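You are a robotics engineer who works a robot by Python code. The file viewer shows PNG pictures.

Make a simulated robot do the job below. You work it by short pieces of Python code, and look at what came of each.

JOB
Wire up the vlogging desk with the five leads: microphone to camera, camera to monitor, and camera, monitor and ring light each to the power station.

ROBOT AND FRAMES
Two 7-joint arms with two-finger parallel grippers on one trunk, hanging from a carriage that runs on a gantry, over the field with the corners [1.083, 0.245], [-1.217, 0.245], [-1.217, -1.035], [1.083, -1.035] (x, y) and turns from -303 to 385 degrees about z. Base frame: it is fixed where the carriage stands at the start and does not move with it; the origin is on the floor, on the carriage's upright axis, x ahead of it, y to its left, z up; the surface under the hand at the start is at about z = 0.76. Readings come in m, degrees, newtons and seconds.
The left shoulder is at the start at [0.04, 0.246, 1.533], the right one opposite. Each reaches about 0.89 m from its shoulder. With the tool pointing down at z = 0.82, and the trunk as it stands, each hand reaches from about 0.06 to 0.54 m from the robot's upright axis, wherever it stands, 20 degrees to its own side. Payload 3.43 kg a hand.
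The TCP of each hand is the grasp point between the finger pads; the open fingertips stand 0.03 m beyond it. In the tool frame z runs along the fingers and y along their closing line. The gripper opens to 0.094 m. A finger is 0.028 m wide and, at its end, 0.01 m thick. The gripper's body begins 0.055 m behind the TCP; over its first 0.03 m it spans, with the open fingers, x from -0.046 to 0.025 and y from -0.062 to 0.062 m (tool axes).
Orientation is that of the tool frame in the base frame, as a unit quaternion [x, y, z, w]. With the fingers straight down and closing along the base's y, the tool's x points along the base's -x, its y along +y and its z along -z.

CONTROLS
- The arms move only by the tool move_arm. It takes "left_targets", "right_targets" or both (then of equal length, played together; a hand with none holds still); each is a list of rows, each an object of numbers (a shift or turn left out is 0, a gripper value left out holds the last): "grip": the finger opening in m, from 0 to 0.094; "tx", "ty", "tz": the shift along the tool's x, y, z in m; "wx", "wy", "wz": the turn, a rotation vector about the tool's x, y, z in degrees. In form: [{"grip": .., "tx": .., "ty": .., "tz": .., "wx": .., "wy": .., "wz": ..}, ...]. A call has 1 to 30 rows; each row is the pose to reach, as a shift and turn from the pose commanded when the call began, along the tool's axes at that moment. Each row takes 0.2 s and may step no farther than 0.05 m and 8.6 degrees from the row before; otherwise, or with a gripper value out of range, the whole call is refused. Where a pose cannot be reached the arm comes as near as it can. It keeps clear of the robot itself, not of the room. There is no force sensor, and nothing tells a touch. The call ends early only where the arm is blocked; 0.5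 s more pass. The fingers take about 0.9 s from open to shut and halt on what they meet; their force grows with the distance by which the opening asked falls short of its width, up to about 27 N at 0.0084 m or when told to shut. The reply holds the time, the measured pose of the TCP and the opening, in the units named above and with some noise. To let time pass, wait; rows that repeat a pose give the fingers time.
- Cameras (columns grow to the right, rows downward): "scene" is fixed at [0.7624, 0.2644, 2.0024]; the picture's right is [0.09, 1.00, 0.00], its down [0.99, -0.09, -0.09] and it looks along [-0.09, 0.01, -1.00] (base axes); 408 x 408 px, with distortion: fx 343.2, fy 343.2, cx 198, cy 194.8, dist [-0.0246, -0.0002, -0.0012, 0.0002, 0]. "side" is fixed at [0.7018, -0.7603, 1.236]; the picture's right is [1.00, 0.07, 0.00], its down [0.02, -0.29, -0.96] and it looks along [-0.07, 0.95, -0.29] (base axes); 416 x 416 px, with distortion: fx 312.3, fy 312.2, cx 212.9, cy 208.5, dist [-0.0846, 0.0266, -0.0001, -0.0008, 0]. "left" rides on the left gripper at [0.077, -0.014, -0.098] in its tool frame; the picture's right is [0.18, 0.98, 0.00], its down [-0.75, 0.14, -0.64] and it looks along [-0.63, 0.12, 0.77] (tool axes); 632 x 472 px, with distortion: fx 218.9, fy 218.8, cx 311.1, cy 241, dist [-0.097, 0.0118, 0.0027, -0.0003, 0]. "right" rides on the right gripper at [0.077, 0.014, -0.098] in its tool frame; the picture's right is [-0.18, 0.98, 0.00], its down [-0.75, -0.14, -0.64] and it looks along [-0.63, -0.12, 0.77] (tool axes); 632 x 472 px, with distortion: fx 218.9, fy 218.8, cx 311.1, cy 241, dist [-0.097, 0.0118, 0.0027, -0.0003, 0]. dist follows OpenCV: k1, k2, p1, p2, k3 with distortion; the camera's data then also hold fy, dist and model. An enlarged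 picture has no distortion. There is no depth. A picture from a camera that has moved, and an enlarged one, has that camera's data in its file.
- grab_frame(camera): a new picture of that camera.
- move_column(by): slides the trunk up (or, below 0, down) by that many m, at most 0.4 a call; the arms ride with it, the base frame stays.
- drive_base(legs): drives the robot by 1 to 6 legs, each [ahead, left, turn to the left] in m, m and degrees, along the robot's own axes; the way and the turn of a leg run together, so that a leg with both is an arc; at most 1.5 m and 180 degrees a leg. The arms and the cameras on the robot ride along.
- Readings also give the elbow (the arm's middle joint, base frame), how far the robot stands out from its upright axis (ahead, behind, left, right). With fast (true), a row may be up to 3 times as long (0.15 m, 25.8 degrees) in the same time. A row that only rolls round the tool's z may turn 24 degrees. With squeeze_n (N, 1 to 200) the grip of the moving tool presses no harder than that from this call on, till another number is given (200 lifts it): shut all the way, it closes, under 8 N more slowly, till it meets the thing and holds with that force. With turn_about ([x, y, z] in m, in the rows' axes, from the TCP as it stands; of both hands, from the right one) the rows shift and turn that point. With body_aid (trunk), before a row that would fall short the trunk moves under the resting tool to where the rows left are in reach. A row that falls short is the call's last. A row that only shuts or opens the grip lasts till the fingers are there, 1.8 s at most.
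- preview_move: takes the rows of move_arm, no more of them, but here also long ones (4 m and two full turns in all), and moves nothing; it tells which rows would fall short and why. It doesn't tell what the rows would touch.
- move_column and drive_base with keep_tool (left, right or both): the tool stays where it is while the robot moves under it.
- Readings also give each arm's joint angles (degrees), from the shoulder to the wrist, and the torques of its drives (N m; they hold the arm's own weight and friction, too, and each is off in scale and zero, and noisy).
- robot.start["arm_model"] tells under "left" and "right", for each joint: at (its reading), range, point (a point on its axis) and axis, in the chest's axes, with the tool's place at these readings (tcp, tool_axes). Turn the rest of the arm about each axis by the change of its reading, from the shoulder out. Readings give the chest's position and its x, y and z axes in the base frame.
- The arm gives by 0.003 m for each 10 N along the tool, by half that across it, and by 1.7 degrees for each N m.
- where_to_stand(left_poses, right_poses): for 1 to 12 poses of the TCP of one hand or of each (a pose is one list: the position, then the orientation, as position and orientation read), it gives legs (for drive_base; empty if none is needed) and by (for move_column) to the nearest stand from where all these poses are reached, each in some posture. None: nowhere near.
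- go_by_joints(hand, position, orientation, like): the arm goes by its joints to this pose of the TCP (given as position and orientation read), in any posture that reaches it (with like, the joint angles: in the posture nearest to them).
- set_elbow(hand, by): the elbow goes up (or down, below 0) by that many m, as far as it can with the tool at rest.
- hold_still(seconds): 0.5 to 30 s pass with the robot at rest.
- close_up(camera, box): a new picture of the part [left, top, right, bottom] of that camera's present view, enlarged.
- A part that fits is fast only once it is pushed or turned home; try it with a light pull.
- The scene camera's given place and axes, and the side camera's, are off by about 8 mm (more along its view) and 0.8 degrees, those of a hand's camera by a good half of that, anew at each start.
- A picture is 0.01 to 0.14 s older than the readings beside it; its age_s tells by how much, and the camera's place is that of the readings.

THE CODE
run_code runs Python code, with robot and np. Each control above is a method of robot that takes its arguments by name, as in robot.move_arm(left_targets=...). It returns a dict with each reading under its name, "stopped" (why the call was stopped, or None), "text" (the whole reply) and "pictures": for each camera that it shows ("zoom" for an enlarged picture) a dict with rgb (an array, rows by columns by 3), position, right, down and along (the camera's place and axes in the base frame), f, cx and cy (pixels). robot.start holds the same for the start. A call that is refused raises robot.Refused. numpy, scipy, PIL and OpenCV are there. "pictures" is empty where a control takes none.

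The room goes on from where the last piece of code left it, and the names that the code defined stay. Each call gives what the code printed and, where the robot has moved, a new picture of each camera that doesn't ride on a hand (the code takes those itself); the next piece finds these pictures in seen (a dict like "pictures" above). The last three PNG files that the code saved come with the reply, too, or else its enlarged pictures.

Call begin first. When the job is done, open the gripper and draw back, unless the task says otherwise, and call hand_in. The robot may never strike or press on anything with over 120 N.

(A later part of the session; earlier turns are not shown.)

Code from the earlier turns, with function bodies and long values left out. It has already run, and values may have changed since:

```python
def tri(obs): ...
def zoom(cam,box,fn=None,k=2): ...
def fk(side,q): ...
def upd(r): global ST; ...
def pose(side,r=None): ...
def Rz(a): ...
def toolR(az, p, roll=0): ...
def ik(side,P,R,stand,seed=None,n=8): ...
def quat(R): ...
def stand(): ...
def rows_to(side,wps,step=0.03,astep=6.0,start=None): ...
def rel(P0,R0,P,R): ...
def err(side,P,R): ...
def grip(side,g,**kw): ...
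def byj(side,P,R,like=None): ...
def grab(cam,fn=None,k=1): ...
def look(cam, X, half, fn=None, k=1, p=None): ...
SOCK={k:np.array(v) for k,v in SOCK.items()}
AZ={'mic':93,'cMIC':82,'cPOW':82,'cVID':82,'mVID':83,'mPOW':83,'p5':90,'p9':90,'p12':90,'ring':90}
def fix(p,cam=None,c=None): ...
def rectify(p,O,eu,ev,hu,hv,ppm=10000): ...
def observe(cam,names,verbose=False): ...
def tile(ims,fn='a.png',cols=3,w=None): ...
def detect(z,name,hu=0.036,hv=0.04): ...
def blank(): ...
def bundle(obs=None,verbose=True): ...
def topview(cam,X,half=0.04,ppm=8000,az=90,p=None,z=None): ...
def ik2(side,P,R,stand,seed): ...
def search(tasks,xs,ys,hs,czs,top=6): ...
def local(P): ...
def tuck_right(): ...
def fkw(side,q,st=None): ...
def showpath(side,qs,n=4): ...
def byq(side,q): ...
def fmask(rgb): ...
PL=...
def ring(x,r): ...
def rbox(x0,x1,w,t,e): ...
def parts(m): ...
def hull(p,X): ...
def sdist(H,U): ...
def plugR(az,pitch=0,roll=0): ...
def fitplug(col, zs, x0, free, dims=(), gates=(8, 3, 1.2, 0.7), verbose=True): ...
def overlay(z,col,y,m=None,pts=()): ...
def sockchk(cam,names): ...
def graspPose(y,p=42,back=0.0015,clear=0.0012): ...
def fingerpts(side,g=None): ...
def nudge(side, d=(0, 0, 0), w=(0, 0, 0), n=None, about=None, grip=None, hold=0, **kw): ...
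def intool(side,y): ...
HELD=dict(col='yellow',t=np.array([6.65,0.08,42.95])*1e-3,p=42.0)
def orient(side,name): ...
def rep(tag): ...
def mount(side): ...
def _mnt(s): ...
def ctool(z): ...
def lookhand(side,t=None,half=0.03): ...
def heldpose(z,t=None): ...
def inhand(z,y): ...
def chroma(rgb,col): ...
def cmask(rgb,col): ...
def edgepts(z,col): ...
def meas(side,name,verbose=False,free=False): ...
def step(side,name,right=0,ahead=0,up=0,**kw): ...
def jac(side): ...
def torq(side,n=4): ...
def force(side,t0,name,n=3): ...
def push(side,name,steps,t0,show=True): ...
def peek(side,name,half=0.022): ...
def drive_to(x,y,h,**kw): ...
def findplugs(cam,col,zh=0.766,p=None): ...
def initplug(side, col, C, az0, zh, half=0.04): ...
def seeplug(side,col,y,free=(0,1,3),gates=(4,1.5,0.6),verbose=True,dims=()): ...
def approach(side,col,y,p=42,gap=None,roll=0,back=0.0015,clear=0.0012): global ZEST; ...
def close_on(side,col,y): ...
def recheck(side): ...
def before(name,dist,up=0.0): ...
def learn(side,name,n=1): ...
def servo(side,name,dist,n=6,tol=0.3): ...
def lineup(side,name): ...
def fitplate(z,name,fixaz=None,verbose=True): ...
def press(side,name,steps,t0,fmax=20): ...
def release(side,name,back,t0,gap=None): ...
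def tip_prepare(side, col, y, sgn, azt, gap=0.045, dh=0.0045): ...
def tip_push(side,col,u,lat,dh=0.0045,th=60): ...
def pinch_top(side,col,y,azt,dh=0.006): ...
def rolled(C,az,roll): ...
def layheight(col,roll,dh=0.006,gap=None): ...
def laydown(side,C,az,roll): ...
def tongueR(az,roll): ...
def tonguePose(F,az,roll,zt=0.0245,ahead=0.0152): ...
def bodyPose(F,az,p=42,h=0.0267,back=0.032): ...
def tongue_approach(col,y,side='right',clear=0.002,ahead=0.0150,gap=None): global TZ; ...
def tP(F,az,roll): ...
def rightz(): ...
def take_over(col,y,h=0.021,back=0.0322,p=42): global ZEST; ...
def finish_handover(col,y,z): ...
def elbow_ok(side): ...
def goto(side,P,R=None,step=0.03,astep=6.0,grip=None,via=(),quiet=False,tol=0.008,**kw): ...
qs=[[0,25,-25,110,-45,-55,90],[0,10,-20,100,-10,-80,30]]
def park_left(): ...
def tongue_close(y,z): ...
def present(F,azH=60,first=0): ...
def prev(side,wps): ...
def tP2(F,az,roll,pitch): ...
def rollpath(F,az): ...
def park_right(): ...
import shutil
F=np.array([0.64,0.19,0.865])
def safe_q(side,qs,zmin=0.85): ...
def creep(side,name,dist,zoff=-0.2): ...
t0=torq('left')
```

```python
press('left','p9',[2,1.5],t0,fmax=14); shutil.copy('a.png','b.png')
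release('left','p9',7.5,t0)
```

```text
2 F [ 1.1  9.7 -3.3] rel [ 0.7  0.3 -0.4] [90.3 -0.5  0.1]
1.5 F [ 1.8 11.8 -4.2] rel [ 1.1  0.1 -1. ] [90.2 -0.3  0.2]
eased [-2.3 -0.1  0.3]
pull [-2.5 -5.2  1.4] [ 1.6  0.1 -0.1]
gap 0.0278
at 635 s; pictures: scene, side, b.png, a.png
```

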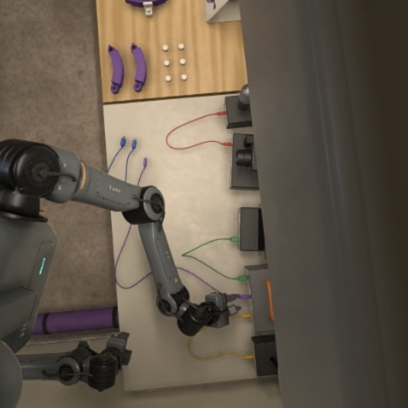

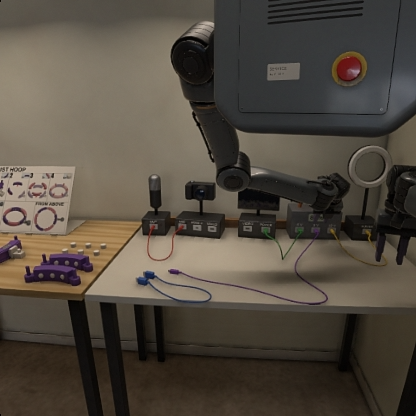

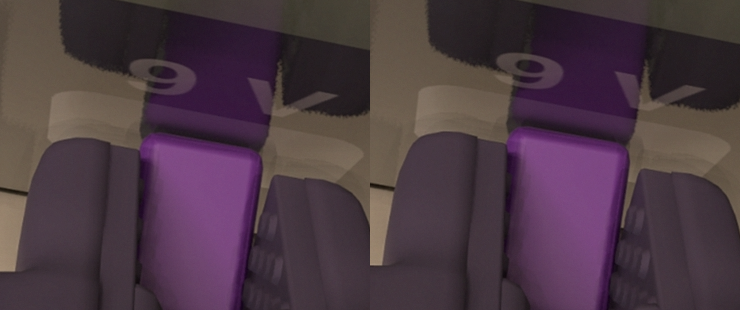

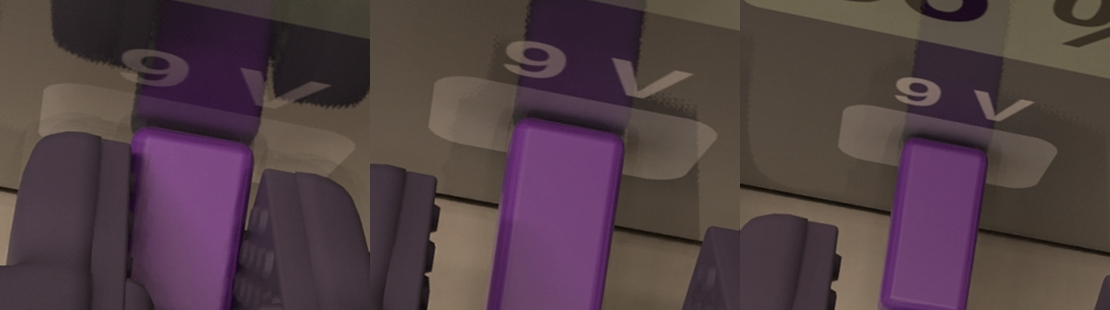

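```python
goto('left',(0.98,0.29,0.94),toolR(90,42),quiet=True)
park_left()
drive_to(0.31,-0.34,70)
safe_q('right',[[-12,10,-18,113,-5,-87,20],[0,10,-20,100,-10,-80,30]])
wps=[((0.56,0.09,0.86),tongueR(110,0)),((0.51,0.10,0.85),tongueR(175,0))]
if prev('right',wps): goto('right',*wps[-1],via=wps[:-1],astep=7,grip=0.06)
y=initplug('right','purple',(0.52,0.108),175,0.7667,0.025); y[5]=90; print(y)
y,z=seeplug('right','purple',y,gates=(8,4,1.5,0.6))
y,z=tongue_approach('purple',y,clear=0.0015,ahead=0.0147)
```

```text
left at [0.7394, 0.2267, 0.9509] err [1.1 0.9 0.9] gap 0.0278 q [78, 46, -146, 134, 25, -86, -68] elbow [0.4821, 0.2606, 1.2937]
base [0.3031, -0.3421, 70.0] L [0.2055, 0.045, 0.9505] [-0.0518, 0.0792, 1.2918] R [0.5716, -0.1737, 0.9051] [0.5493, -0.5402, 1.0619]
right at [0.5923, -0.0457, 0.8666] q [-11.6, 10.4, -19.9, 112.9, 1.2, -87.4, 15.6] elbow [0.5852, -0.4469, 1.0319]
right at [0.6112, 0.0358, 0.8573] q [0.0, 9.9, -20.8, 100.0, -6.9, -80.3, 27.7] elbow [0.6036, -0.3757, 1.0309]
preview: every row is in reach
right at [0.5104, 0.101, 0.8512] err [0.4 1.  1.2] gap 0.0605 q [21, -7, -14, 68, -55, -91, -33] elbow [0.5562, -0.2313, 1.0646]
[  0.5025   0.1127   0.7667 170.9421   0.      90.    ]
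purple fit [0.5001 0.1128 0.7667] [170.8   0.   90. ] {} rms 0.137 [210]
purple fit [0.5007 0.1124 0.7667] [170.6   0.   90. ] {} rms 0.158 [312]
off target (ahead,left,up) mm [-0.5  0.5  0.2] [27.7, -5.0, -29.8, 52.9, -41.4, -75.7, -31.2]
at 653 s; pictures: scene, side, a.png
```

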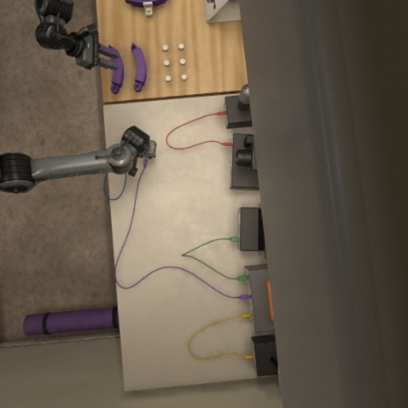

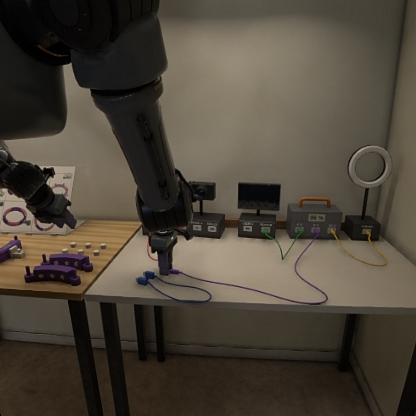

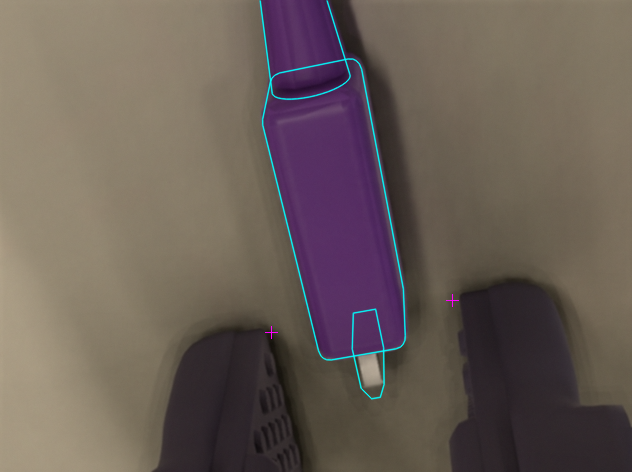

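```python
tongue_close(y,z)
goto('right',*tP((0.53,0.13,0.83),120,0),step=0.02,astep=5)
drive_to(0.50,-0.21,70)
F=np.array([0.64,0.19,0.865]); wps=rollpath(F,60)
if prev('right',wps):
    goto('right',*wps[-1],via=wps[:-1],astep=6,step=0.02); yl,zl,zr=present(F,first=3)
```

```text
tongue gap 0.0089
Traceback (most recent call last):
  File "code108", line 2, in <module>
    tongue_close(y,z)
    ~~~~~~~~~~~~^^^^^
  File "code78", line 6, in tongue_close
    if not m['tt']-0.002<g<m['tt']+0.001: raise RuntimeError('not on the tongue')
                                          ^^^^^^^^^^^^^^^^^^^^^^^^^^^^^^^^^^^^^^^
RuntimeError: not on the tongue
at 654 s; pictures: scene, side
```

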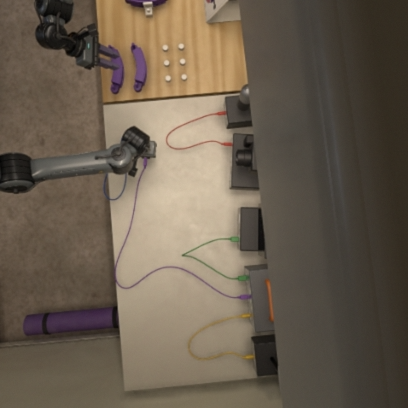

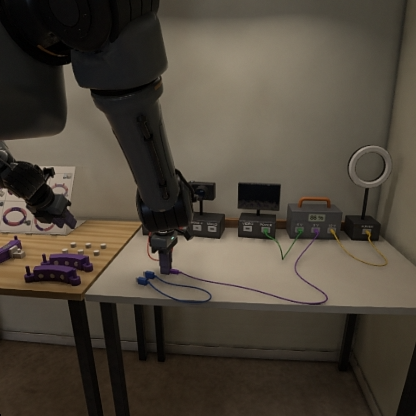

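```python
def tongue_close(y,z):
    m=PL[TZ['col']]
    for i in range(3):
        g=grip('right',0.0); print('tongue gap',g)
        if m['tt']-0.002<g<m['tt']+0.001: nudge('right',(0,0,0.05)); return
        grip('right',m['t']+0.012); y,z=seeplug('right',TZ['col'],y,gates=(3,1.2,0.5),verbose=False)
        d=Rz(y[3]).T@(tP(y[:3],y[3],0)[0]-ctool(z)[0]); print(d*1000); nudge('right',Rz(y[3])@[max(d[0],0)+0.0004,0,0],hold=2)
    raise RuntimeError('not on the tongue')
grip('right',0.0215); y,z=seeplug('right','purple',y,gates=(3,1.2,0.5)); d=Rz(y[3]).T@(tP(y[:3],y[3],0)[0]-ctool(z)[0]); print(d*1000)
nudge('right',Rz(y[3])@[max(d[0],0)+0.0003,0,0],hold=2)
y,z=seeplug('right','purple',y,gates=(3,1.2,0.5)); print(Rz(y[3]).T@(tP(y[:3],y[3],0)[0]-ctool(z)[0])*1000)
tongue_close(y,z)
tile([look('right',y[:3]+[0.01,0,0.05],0.03)['rgb'],look('side',y[:3]+[0,0,0.05],0.03)['rgb']],w=420)
```

```text
purple fit [0.5004 0.1137 0.7667] [170.   0.  90.] {} rms 0.097 [273]
[ 0.4816 -0.4131 -0.1943]
purple fit [0.5    0.1123 0.7667] [170.   0.  90.] {} rms 0.077 [261]
[-0.7784 -0.5112  0.3483]
tongue gap 0.0013
at 658 s; pictures: scene, side, a.png
```

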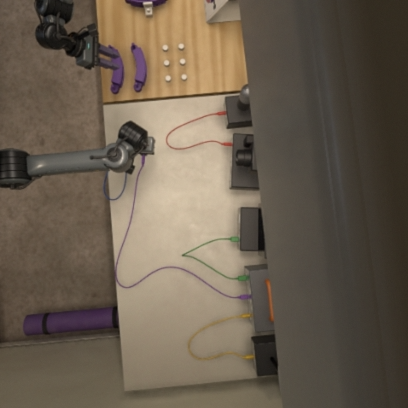

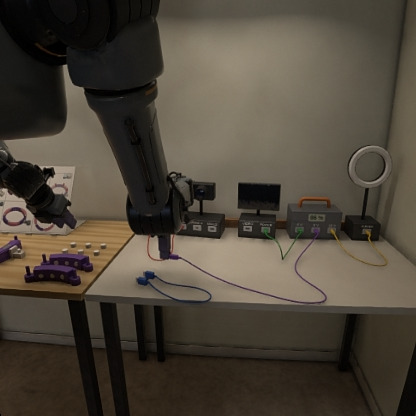

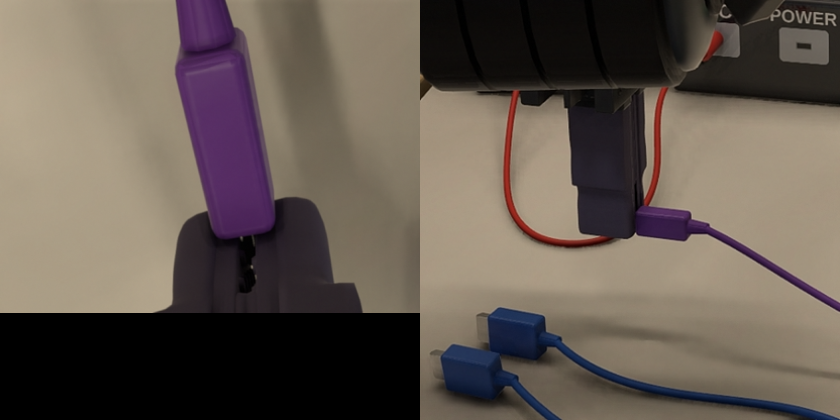

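```python
goto('right',*tP((0.53,0.13,0.83),120,0),step=0.02,astep=5)
drive_to(0.50,-0.21,70)
F=np.array([0.64,0.19,0.865]); wps=rollpath(F,60)
if prev('right',wps):
    goto('right',*wps[-1],via=wps[:-1],astep=6,step=0.02); yl,zl,zr=present(F,first=3)
```

```text
right at [0.5225, 0.1413, 0.8551] err [-0.2 -1.4  0.3] gap 0.0013 q [25, -8, -17, 63, -26, -89, -4] elbow [0.5529, -0.2115, 1.0772]
base [0.498, -0.2106, 70.0] L [0.3968, 0.1826, 0.9513] [0.139, 0.2128, 1.291] R [0.7112, 0.2773, 0.8557] [0.7411, -0.077, 1.0781]
preview: every row is in reach
right at [0.6701, 0.1901, 0.8628] err [ 1.3 -0.2 -2.2] gap 0.0013 q [17, 10, -17, 46, -74, 23, 67] elbow [0.8365, -0.1547, 1.0548]
left at [0.6155, 0.1485, 0.9372] err [-1.  -0.8  0.5] gap 0.0399 q [48, 28, -103, 117, 5, -81, -91] elbow [0.2269, 0.1762, 1.1552]
purple fit [0.641  0.1907 0.8641] [59.8  0.   0. ] {} rms 0.082 [244]
purple fit [0.6431 0.1852 0.8647] [59.8  0.1  0. ] {} rms 0.083 [333]
z [0.8644 0.8629] right gap 0.0013
at 672 s; pictures: scene, side, a.png
```

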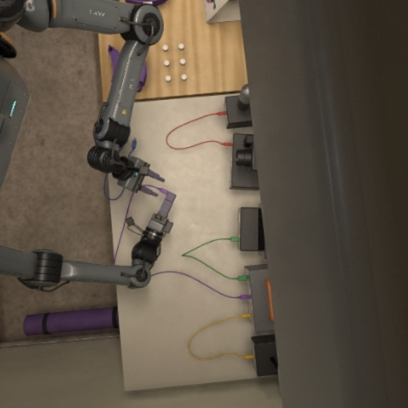

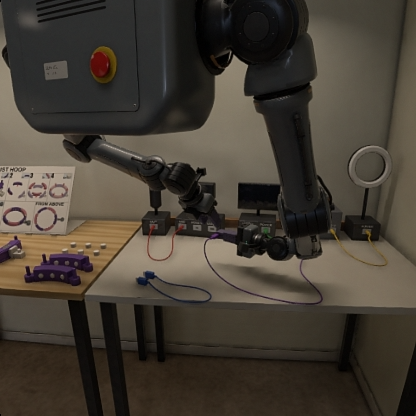

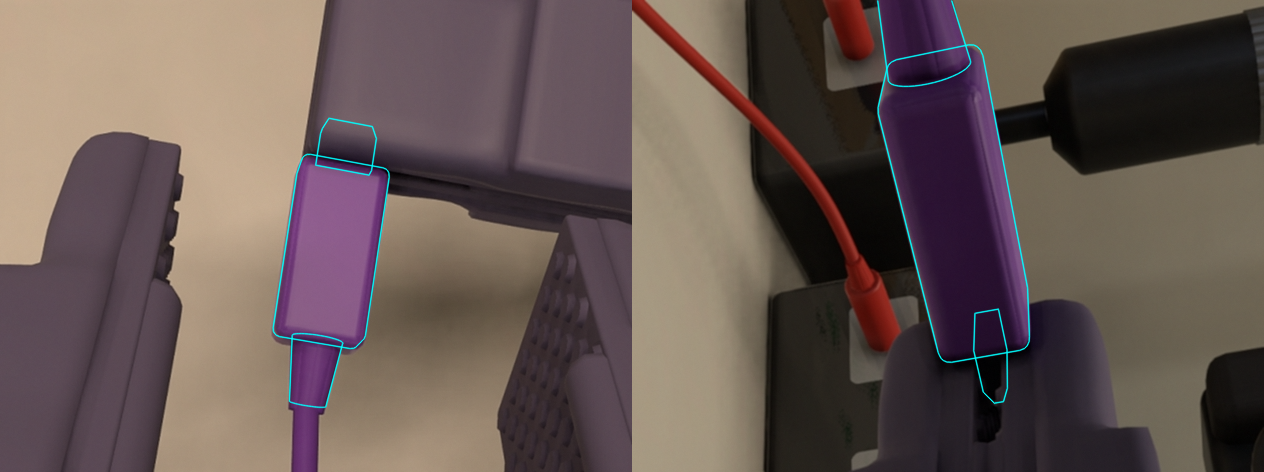

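```python
y,z,zr=take_over('purple',yl,back=0.0325)
y2,z,zr=finish_handover('purple',y,z); HELD['t'][1]=-0.0001
park_right()
zs1=zoom('scene',[222,130,268,176],None,1); zs2=zoom('side',[175,165,225,215],None,1)
tile([zs1['rgb'],zs2['rgb']],'b.png')
```

```text
purple fit [0.641  0.1908 0.8641] [59.8  0.   0. ] {} rms 0.083 [245]
from tool (ahead,left,up) [ 33.13  -0.29 -19.8 ] tcp z 0.8849 sd 0.0007 az diff 0.0
left gap 0.0128
right gap 0.0204
purple fit [0.6409 0.1917 0.8643] [59.7  0.1 -0.2] {} rms 0.073 [131]
held [ 33.27   0.11 -20.87] 0.0128
preview: every row is in reach
right at [0.8394, 0.0577, 0.898] err [ 2.   1.1 -0.3] gap 0.0404 q [-1, 35, -19, 118, -74, -66, 106] elbow [0.9264, -0.2978, 1.0807]
at 684 s; pictures: scene, side, a.png, b.png
```

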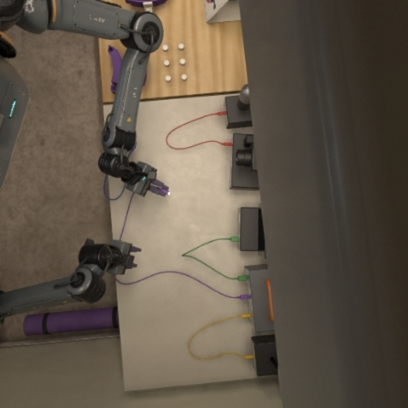

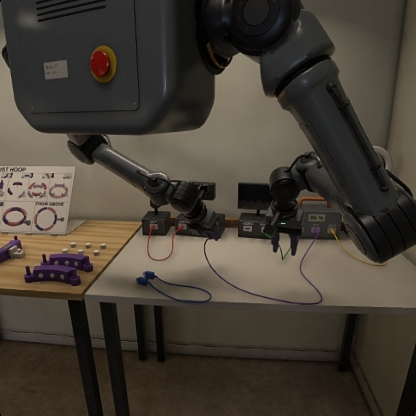

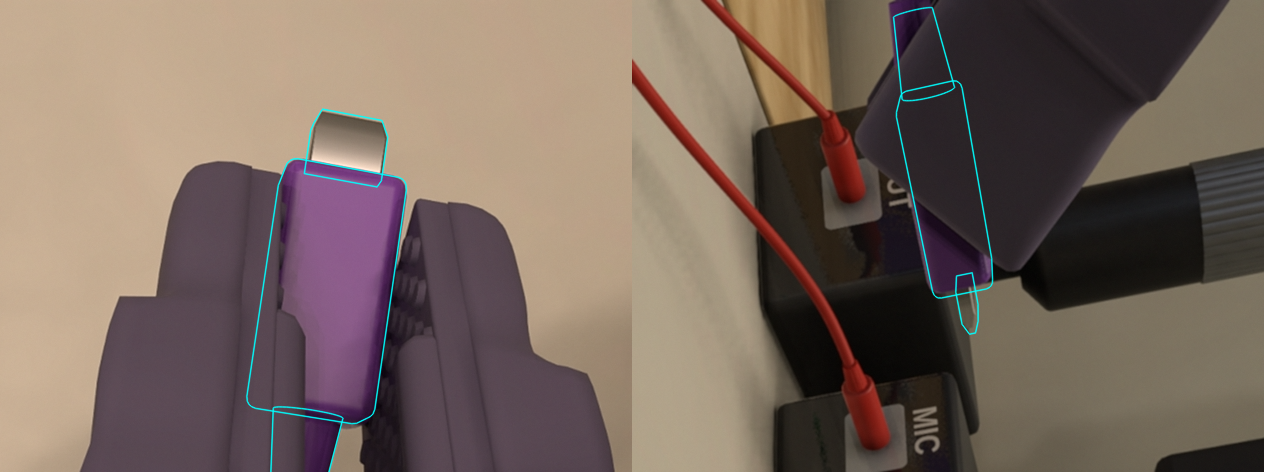

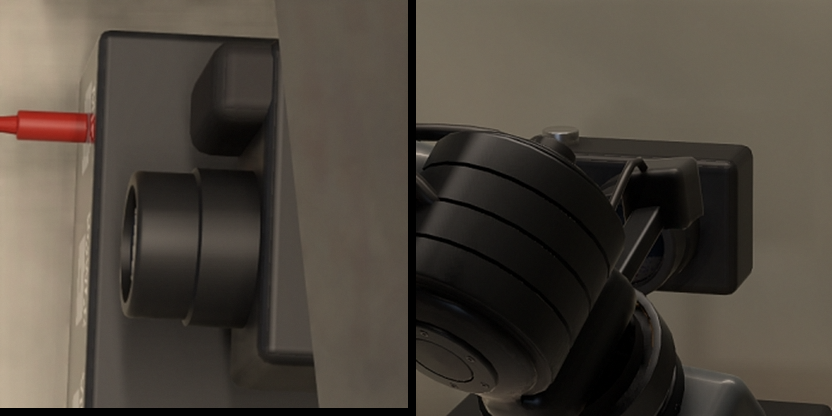

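```python
goto('left',(0.60,0.22,0.87),toolR(78,42),step=0.02,astep=5,quiet=True)
AZ['cPOW']=AZ['cVID']=81.9
wps=[((0.535,0.31,0.86),toolR(81.9,42))]
if prev('left',wps+[before('cPOW',0.0)]):
    goto('left',*wps[-1],step=0.02,astep=5); lineup('left','cPOW')
zoom('scene',[205,125,265,185],'b.png',1)
```

```text
preview: every row is in reach
left at [0.5342, 0.3102, 0.8582] err [-0.8  0.2 -1.8] gap 0.0128 q [37, 34, -84, 96, 3, -69, -88] elbow [0.1838, 0.1444, 1.1349]
cPOW plate [0.5454 0.4184 0.8029] az 82.0 n 88 med 0.003
cPOW plate [0.5457 0.4179 0.8017] az 82.0 n 88 med 0.007
held now [ 33.29   0.11 -20.87] gap 0.0128
 rel [ 0.3  35.45  0.7 ] world [0.5457 0.4179 0.8017] plug [81.8  0.1  0.1]
 rel [-0.12 15.98  0.44] world [0.5466 0.4185 0.8021] plug [81.8  0.1 -0.1]
 rel [-0.12 15.98  0.43] world [0.5466 0.4185 0.8021] plug [81.8  0.1 -0.1]
 rel [ 0.64  9.53 -0.02] world [0.5448 0.4177 0.8014] plug [81.8 -0.   0.1]
 rel [-0.32  9.48  0.06] world [0.5457 0.4187 0.8014] plug [81.8 -0.   0.1]
 rel [-0.36  9.53  0.08] world [0.5456 0.4187 0.8014] plug [81.8 -0.   0.1]
 rel [-0.33  9.52  0.08] world [0.5457 0.4187 0.8014] plug [81.8 -0.   0.1]
 rel [-0.34  9.53  0.1 ] world [0.5456 0.4187 0.8014] plug [81.8 -0.   0.1]
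at 695 s; pictures: scene, side, a.png, b.png
```

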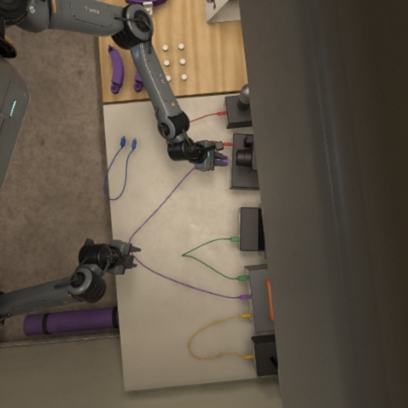

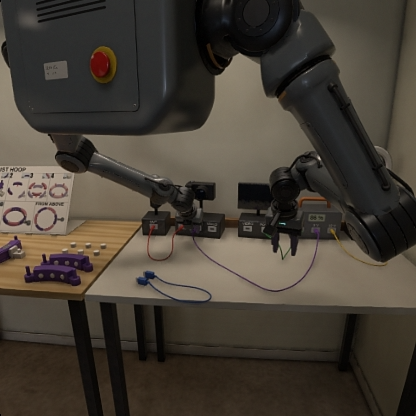

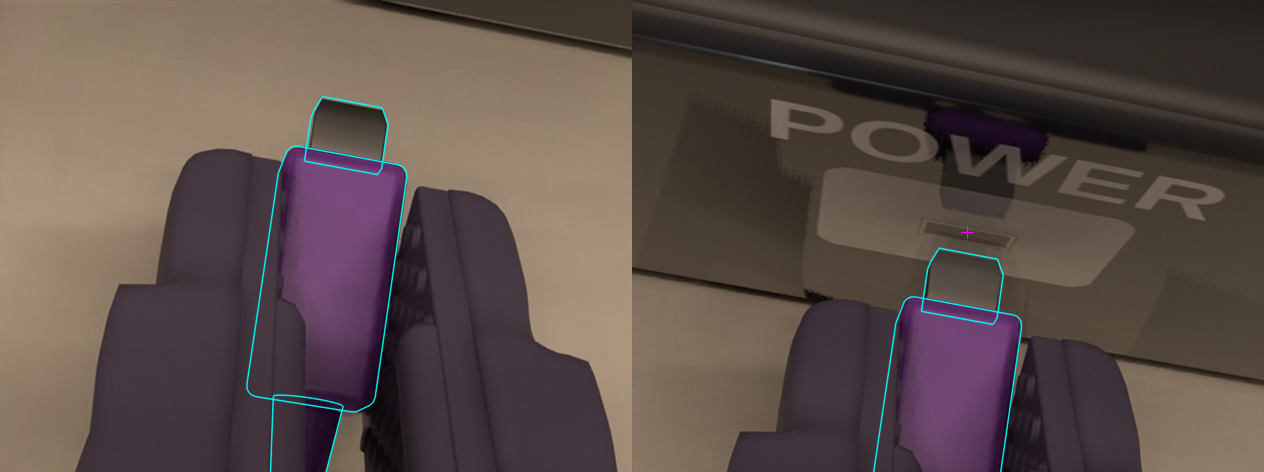

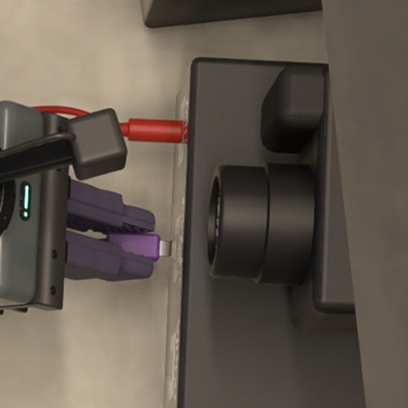

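```python
creep('left','cPOW',8.0)
t0=torq('left'); d,z,x,y=push('left','cPOW',[2,2,2,2,2],t0)
```

```text
creep [ 0.66  8.69 -0.04]
push 2 rel [0.71 7.2  0.  ] socket [0.5436 0.419  0.8016] F right,ahead,up [-0.   1.5 -1.2]
push 2 rel [ 0.72  6.11 -0.2 ] socket [0.5453 0.4177 0.8026] F right,ahead,up [ 0.2  3.7 -1.4]
push 2 rel [ 0.61  5.3  -0.01] socket [0.5446 0.4182 0.8018] F right,ahead,up [ 0.6  5.4 -1.9]
push 2 rel [ 0.45  4.55 -0.11] socket [0.5449 0.4175 0.8026] F right,ahead,up [ 0.7  8.3 -3.5]
push 2 rel [ 0.26  3.77 -0.04] socket [0.5444 0.4181 0.8015] F right,ahead,up [ 0.7  9.8 -4.2]
at 705 s; pictures: scene, side, a.png
```

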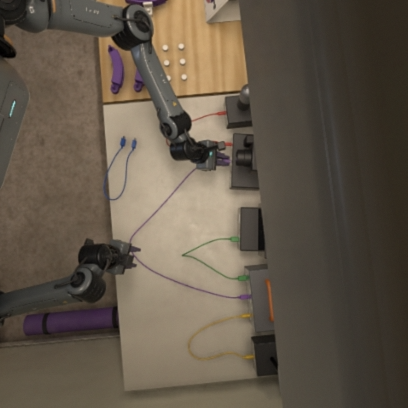

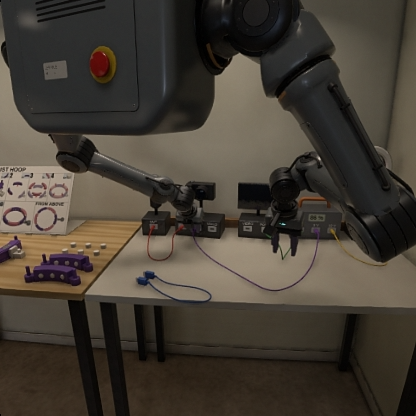

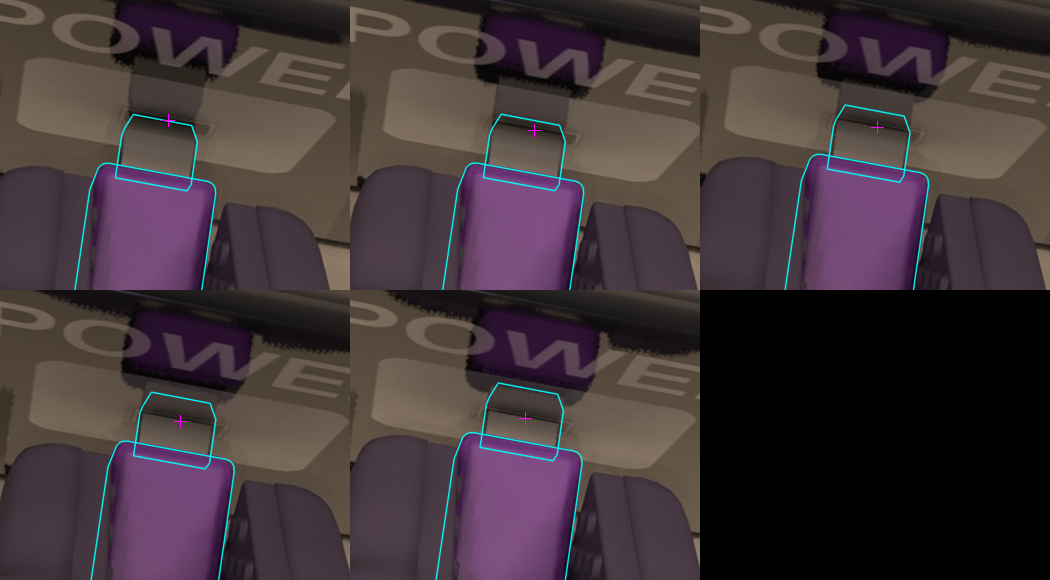

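```python
press('left','cPOW',[2,2,1.5],t0,fmax=14)
```

```text
2 F [ 0.3  7.8 -3.4] rel [1.6 0.9 0. ] [81.7 -0.2  0.1]
2 F [ 1.1 10.1 -4.4] rel [ 0.4  0.3 -0.7] [81.7 -0.2  0.1]
1.5 F [ 1.7 12.8 -6.2] rel [ 0.4  0.3 -0.7] [81.7 -0.3  0.2]
at 709 s; pictures: scene, side, a.png
```

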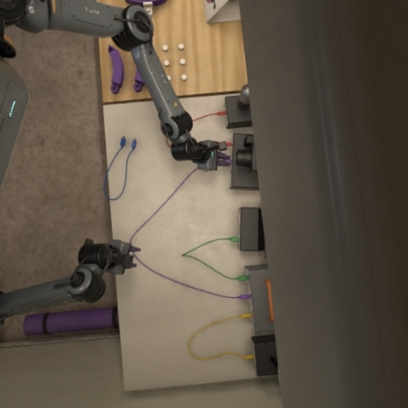

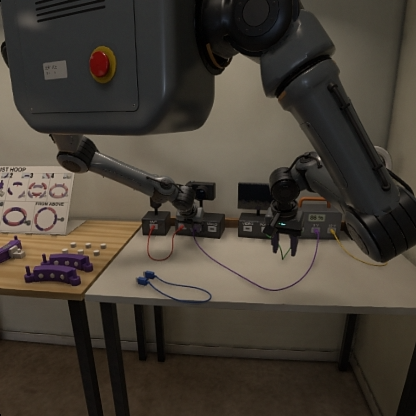

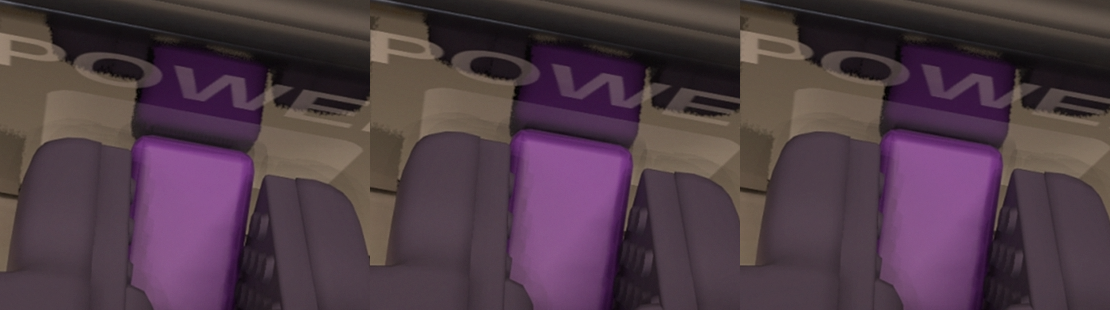

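```python
release('left','cPOW',6.8,t0); shutil.copy('a.png','b.png')
goto('left',(0.52,0.28,0.94),toolR(85,42),quiet=True)
park_left()
safe_q('right',qs)
drive_to(0.25,-0.38,70)
goto('right',(0.47,0.0,0.84),tongueR(100,0),astep=7,grip=0.09)
y=initplug('right','blue',(0.445,0.068),168,0.7705,0.025); y[5]=90; print(y)
zb1=look('right',y[:3]+[0.012,0,0],0.033)
goto('right',(0.44,0.06,0.85),tongueR(168,0),astep=7,grip=0.06)
zb2=look('right',y[:3]+[0.012,0,0],0.033)
PL['blue'].update(rb=0.004,rb2=0.0028,e=0.0012)
y,m=fitplug('blue',[zb2],y,[0,1,3],dims=('L','t'),gates=(8,4,2,1,0.5)); PL['blue'].update(t=m['t'])
y1,m1=fitplug('blue',[zb1],y,[0,1,3],dims=('L','w'),gates=(8,4,2,1,0.5))
tile([overlay(zb1,'blue',y1,m1),overlay(zb2,'blue',y,m)])
```

```text
eased [-0.3  2.5 -0.7]
pull [-2.5 -3.1  2.1] [ 1.1 -0.3 -0.3]
gap 0.0278
left at [0.3966, 0.1801, 0.9496] err [ 0.9 -0.6 -0.4] gap 0.0278 q [70, 53, -128, 134, -9, -85, -47] elbow [0.1032, 0.19, 1.2726]
right at [0.7431, 0.152, 0.8934] q [-0.5, 24.6, -24.4, 110.2, -44.9, -55.3, 89.2] elbow [0.8718, -0.2715, 1.0554]
right at [0.8046, 0.1715, 0.8592] q [-0.1, 9.8, -19.4, 100.2, -10.9, -80.3, 30.3] elbow [0.7947, -0.2432, 1.0322]
base [0.2448, -0.3762, 70.1] L [0.1487, 0.0112, 0.9502] [-0.1463, 0.0202, 1.2702] R [0.5556, -0.0002, 0.858] [0.5455, -0.4131, 1.0293]
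right at [0.4703, 0.0013, 0.8409] err [0.3 1.3 0.9] gap 0.0899 q [5, -3, -16, 88, -25, -94, 12] elbow [0.4863, -0.356, 1.0325]
[  0.4339   0.0793   0.7705 164.7449   0.      90.    ]
right at [0.4375, 0.0578, 0.8515] err [-2.5 -2.2  1.5] gap 0.0598 q [19, -8, -16, 70, -52, -92, -28] elbow [0.488, -0.2766, 1.0627]
blue fit [0.4315 0.0802 0.7705] [164.7   0.   90. ] {'L': np.float64(27.22), 't': np.float64(11.4)} rms 0.106 [230]
blue fit [0.4321 0.079  0.7705] [164.8   0.   90. ] {'L': np.float64(27.34), 'w': np.float64(20.1)} rms 0.068 [274]
at 730 s; pictures: scene, side, b.png, a.png
```

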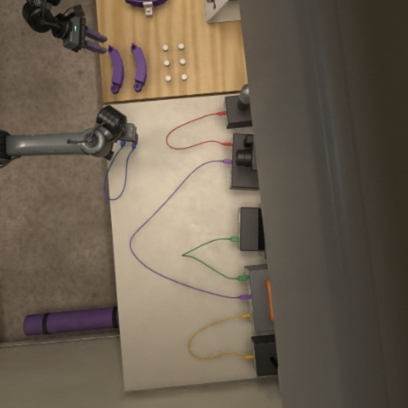

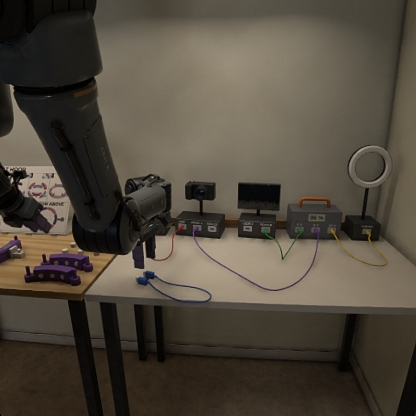

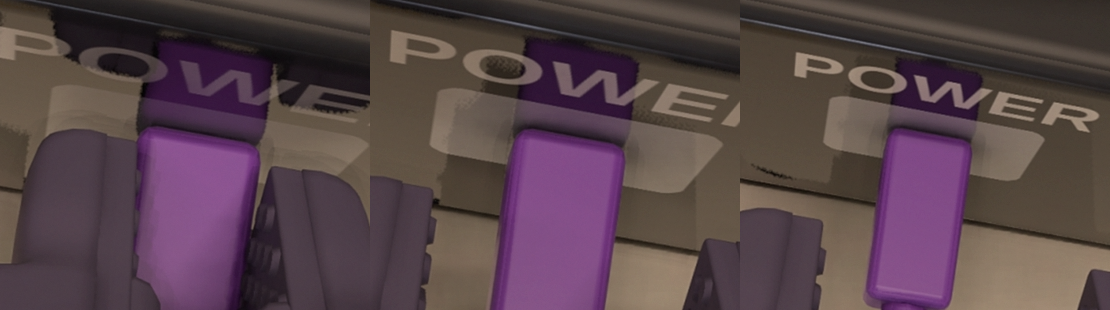

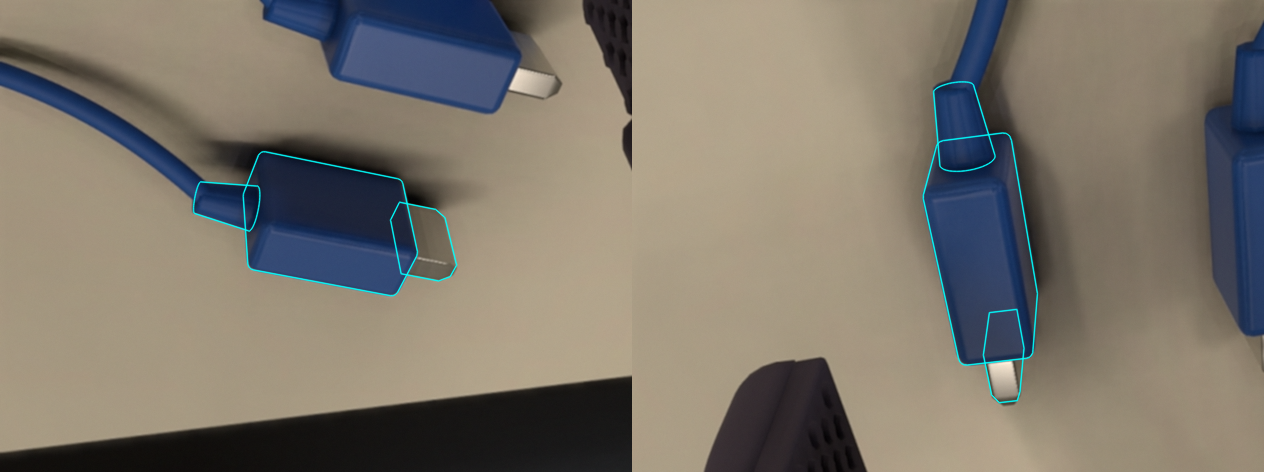

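```python
PL['blue'].update(w=0.0201,L=0.027); y[2]=0.770
y,z=tongue_approach('blue',y,clear=0.0025,ahead=0.0153); shutil.copy('a.png','b.png')
tongue_close(y,z)
goto('right',*tP((0.47,0.11,0.83),120,0),step=0.02,astep=5)
drive_to(0.46,-0.25,70)
zoom('side',[125,190,275,340],'a.png',1)
```

```text
blue fit [0.4326 0.0793 0.77  ] [164.3   0.   90. ] {} rms 0.162 [352]
off target (ahead,left,up) mm [ 1.  -0.2 -0.5] [27.7, -6.1, -30.1, 52.2, -38.8, -76.4, -27.0]
tongue gap 0.0033
right at [0.4634, 0.1221, 0.8538] err [ 1.  -1.2  1.3] gap 0.0033 q [28, -9, -18, 57, -24, -87, -5] elbow [0.4938, -0.2303, 1.0908]
base [0.4608, -0.2583, 69.8] L [0.3631, 0.1352, 0.95] [0.0693, 0.1493, 1.2774] R [0.6788, 0.2468, 0.8541] [0.7121, -0.1061, 1.0885]
at 740 s; pictures: scene, side, b.png, a.png
```

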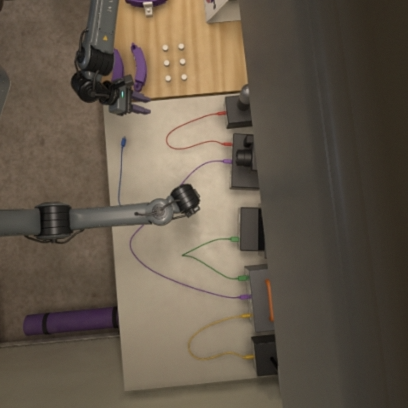

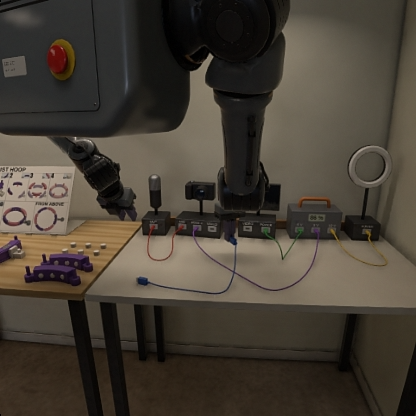

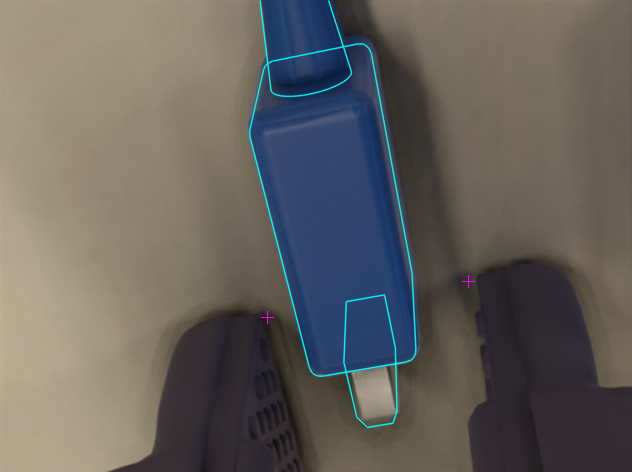

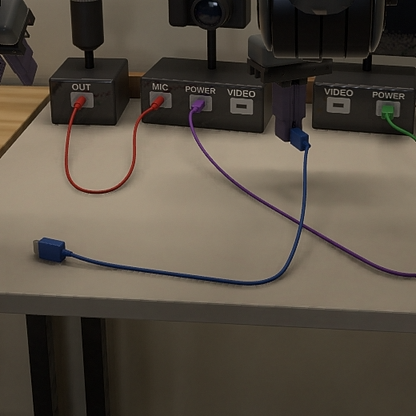

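```python
F=np.array([0.60,0.145,0.865]); wps=rollpath(F,60)
if prev('right',wps):
    goto('right',*wps[-1],via=wps[:-1],astep=6,step=0.02); yl,zl,zr=present(F,first=3); shutil.copy('a.png','b.png')
    y,z,zr=take_over('blue',yl,back=0.033)
```

```text
preview: every row is in reach
right at [0.6262, 0.1453, 0.8629] err [-0.9 -1.7 -2.1] gap 0.0033 q [17, 8, -15, 44, -76, 21, 64] elbow [0.7905, -0.1933, 1.0531]
left at [0.577, 0.104, 0.9383] err [ 0.5 -0.3  1.6] gap 0.0398 q [49, 29, -99, 118, -14, -81, -74] elbow [0.1928, 0.1342, 1.1582]
blue fit [0.6007 0.1448 0.8643] [60.  0.  0.] {} rms 0.124 [267]
blue fit [0.6034 0.1394 0.8646] [60.   0.5  0. ] {} rms 0.169 [328]
z [0.8641 0.8638] right gap 0.0033
blue fit [0.6006 0.1447 0.8643] [60.  0.  0.] {} rms 0.125 [268]
from tool (ahead,left,up) [ 32.85  -0.35 -19.98] tcp z 0.8852 sd 0.0006 az diff -0.2
at 752 s; pictures: scene, side, b.png, a.png
```

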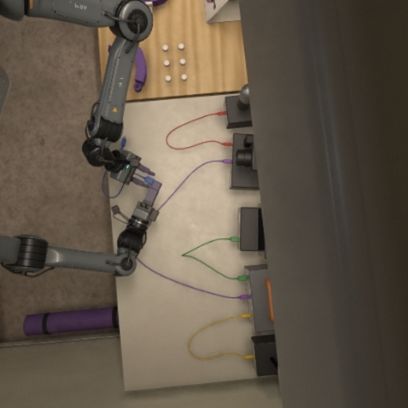

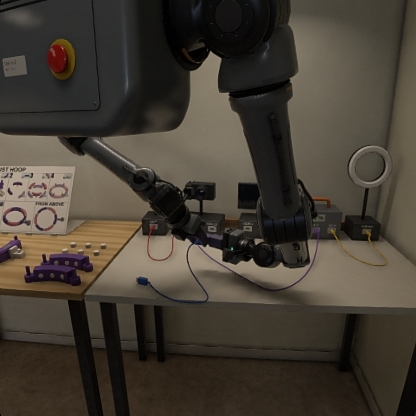

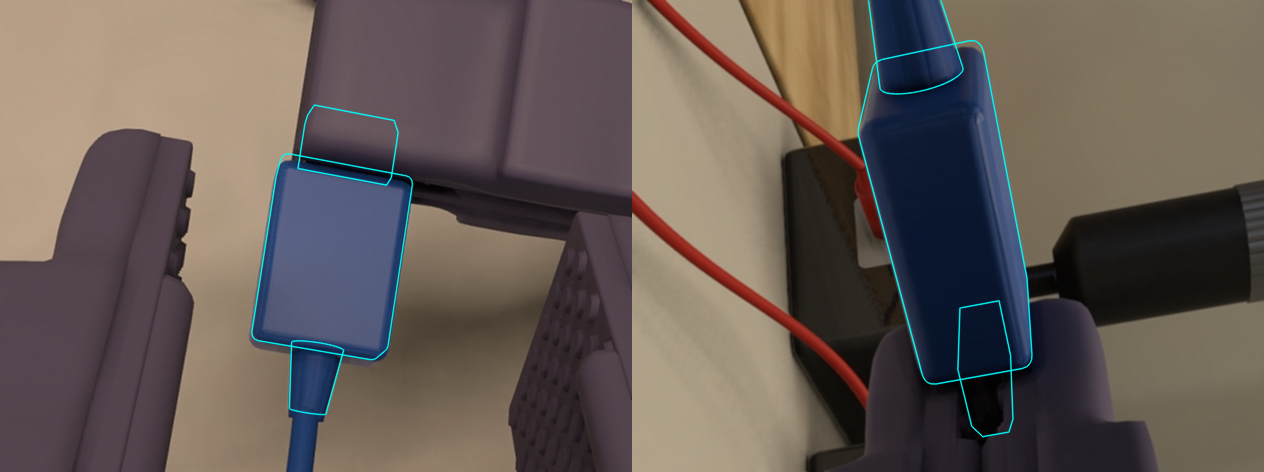

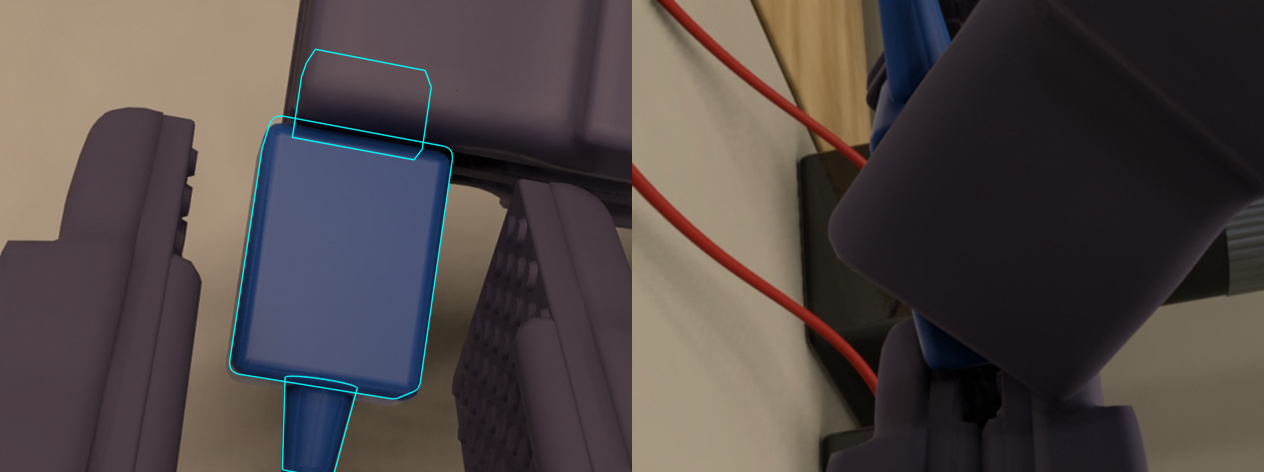

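```python
y2,z,zr=finish_handover('blue',y,z); HELD['t'][1]=-0.0001
park_right()
goto('left',(0.60,0.14,0.88),toolR(80,42),step=0.02,astep=5,quiet=True)
drive_to(0.57,-0.15,70)
AZ['mVID']=83.6; SOCK['mVID'][:2]=[0.7475,0.4255]
wps=[((0.737,0.31,0.86),toolR(83.6,42))]
if prev('left',wps+[before('mVID',0.0)]):
    goto('left',*wps[-1],step=0.02,astep=5); lineup('left','mVID')
```

```text
left gap 0.0199
right gap 0.0205
blue fit [0.6005 0.1438 0.863 ] [59.5  0.4  0. ] {} rms 0.179 [203]
held [ 32.91   0.05 -21.1 ] 0.0199
preview: every row is in reach
right at [0.8022, 0.0136, 0.8975] err [-1.   1.5  1.1] gap 0.0402 q [0, 35, -20, 117, -75, -66, 107] elbow [0.8893, -0.3411, 1.0845]
base [0.5703, -0.1495, 70.2] L [0.7074, 0.2465, 0.8791] [0.3521, 0.2137, 1.1273] R [0.9102, 0.1187, 0.8976] [0.9983, -0.2358, 1.0847]
preview: every row is in reach
left at [0.7393, 0.3107, 0.8606] err [2.3 0.7 0.6] gap 0.0199 q [42, 13, -89, 84, -9, -79, -70] elbow [0.3815, 0.2081, 1.123]
mVID plate [0.7475 0.4251 0.8024] az 83.6 n 88 med 0.006
mVID plate [0.7482 0.4263 0.8011] az 83.4 n 88 med 0.004
held now [ 32.91   0.08 -21.1 ] gap 0.0199
 rel [-0.37 35.39  0.44] world [0.7482 0.4263 0.8011] plug [83.5 -0.1  0.2]
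 rel [-0.81 17.99 -0.31] world [0.7475 0.4259 0.8015] plug [83.6 -0.1  0.2]
 rel [-0.81 17.99 -0.31] world [0.7475 0.4259 0.8015] plug [83.6 -0.1  0.2]
 rel [-0.28 12.13  0.23] world [0.7485 0.4251 0.8027] plug [83.5 -0.1  0.2]
at 769 s; pictures: scene, side, a.png
```

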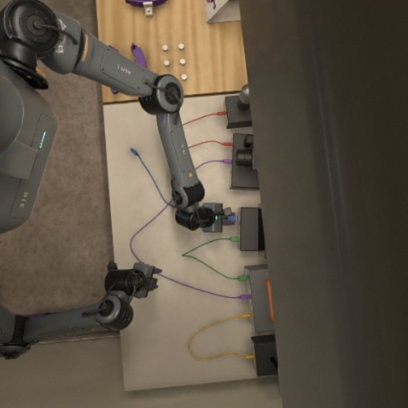

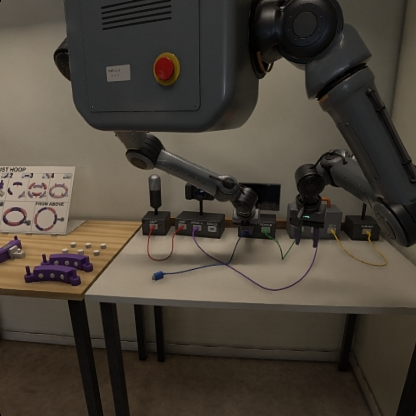

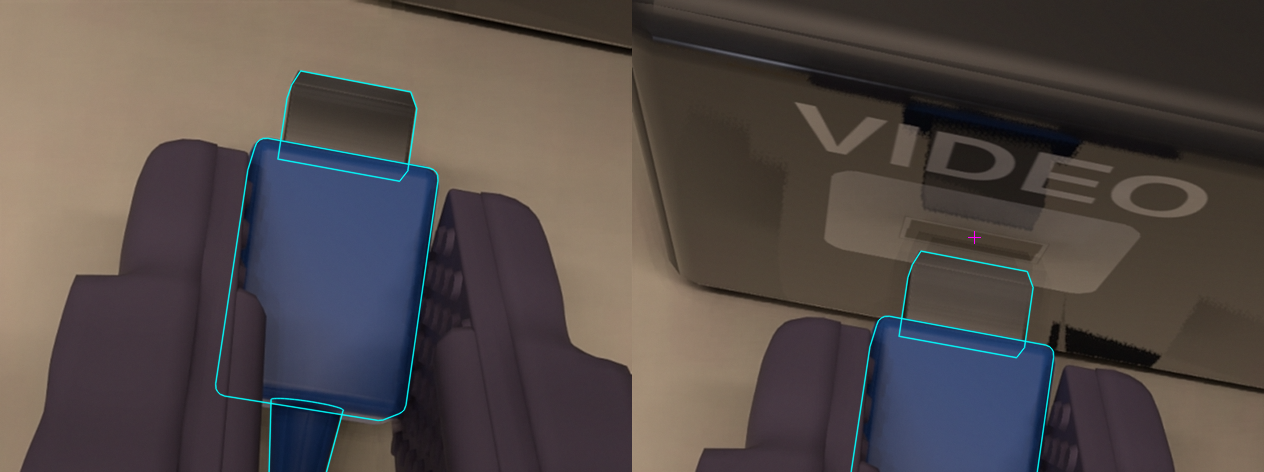

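```python
d=creep('left','mVID',10.5,zoff=-0.7)
if abs(d[0])>0.5 or d[2]>0.1: d=creep('left','mVID',10.0,zoff=-0.5)
t0=torq('left'); d,z,x,y=push('left','mVID',[2.5,2,2,2,2,2],t0)
```

```text
creep [-0.45 10.3  -0.94]
push 2.5 rel [-0.28  7.72 -0.33] socket [0.7467 0.4249 0.8028] F right,ahead,up [ 0.   1.7 -0.2]
push 2 rel [-0.34  7.19 -0.4 ] socket [0.7477 0.4263 0.8019] F right,ahead,up [ 0.5  3.7 -1. ]
push 2 rel [-0.17  6.18 -0.37] socket [0.748  0.426  0.8014] F right,ahead,up [ 1.   5.8 -2.1]
push 2 rel [-0.16  5.36 -0.27] socket [0.7483 0.4259 0.8021] F right,ahead,up [ 1.3  7.9 -2.9]
push 2 rel [-0.15  4.7  -0.2 ] socket [0.7479 0.4257 0.8014] F right,ahead,up [ 1.6  9.9 -4.1]
push 2 rel [-0.14  2.07 -0.36] socket [0.7485 0.4266 0.8015] F right,ahead,up [ 1.   8.  -1.3]
at 781 s; pictures: scene, side, a.png
```

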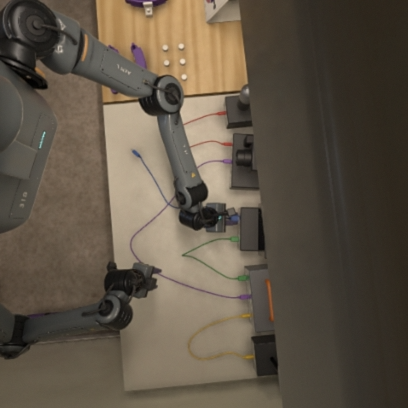

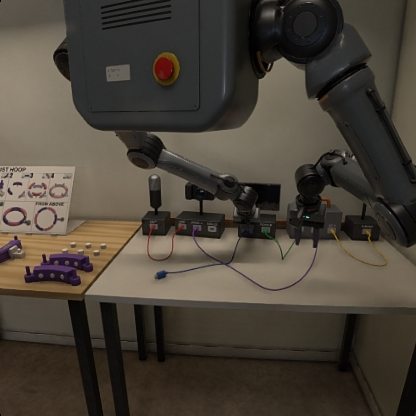

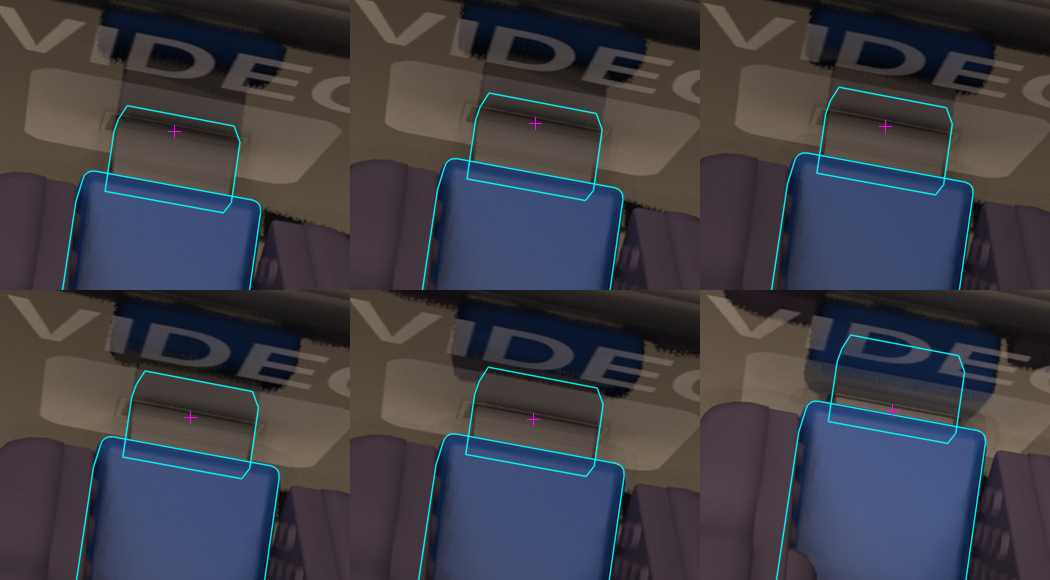

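```python
press('left','mVID',[2,1.5,1.5],t0,fmax=14)
```

```text
2 F [ 1.6  9.1 -3.2] rel [ 0.3  0.2 -1. ] [83.5 -0.3  0.2]
1.5 F [ 1.8 11.4 -2.5] rel [-0.3 -1.6 -0.5] [83.6 -0.5  0.3]
1.5 F [ 3.4 14.3 -6. ] rel [-0.4 -1.6 -0.5] [83.6 -0.5  0.3]
at 785 s; pictures: scene, side, a.png
```

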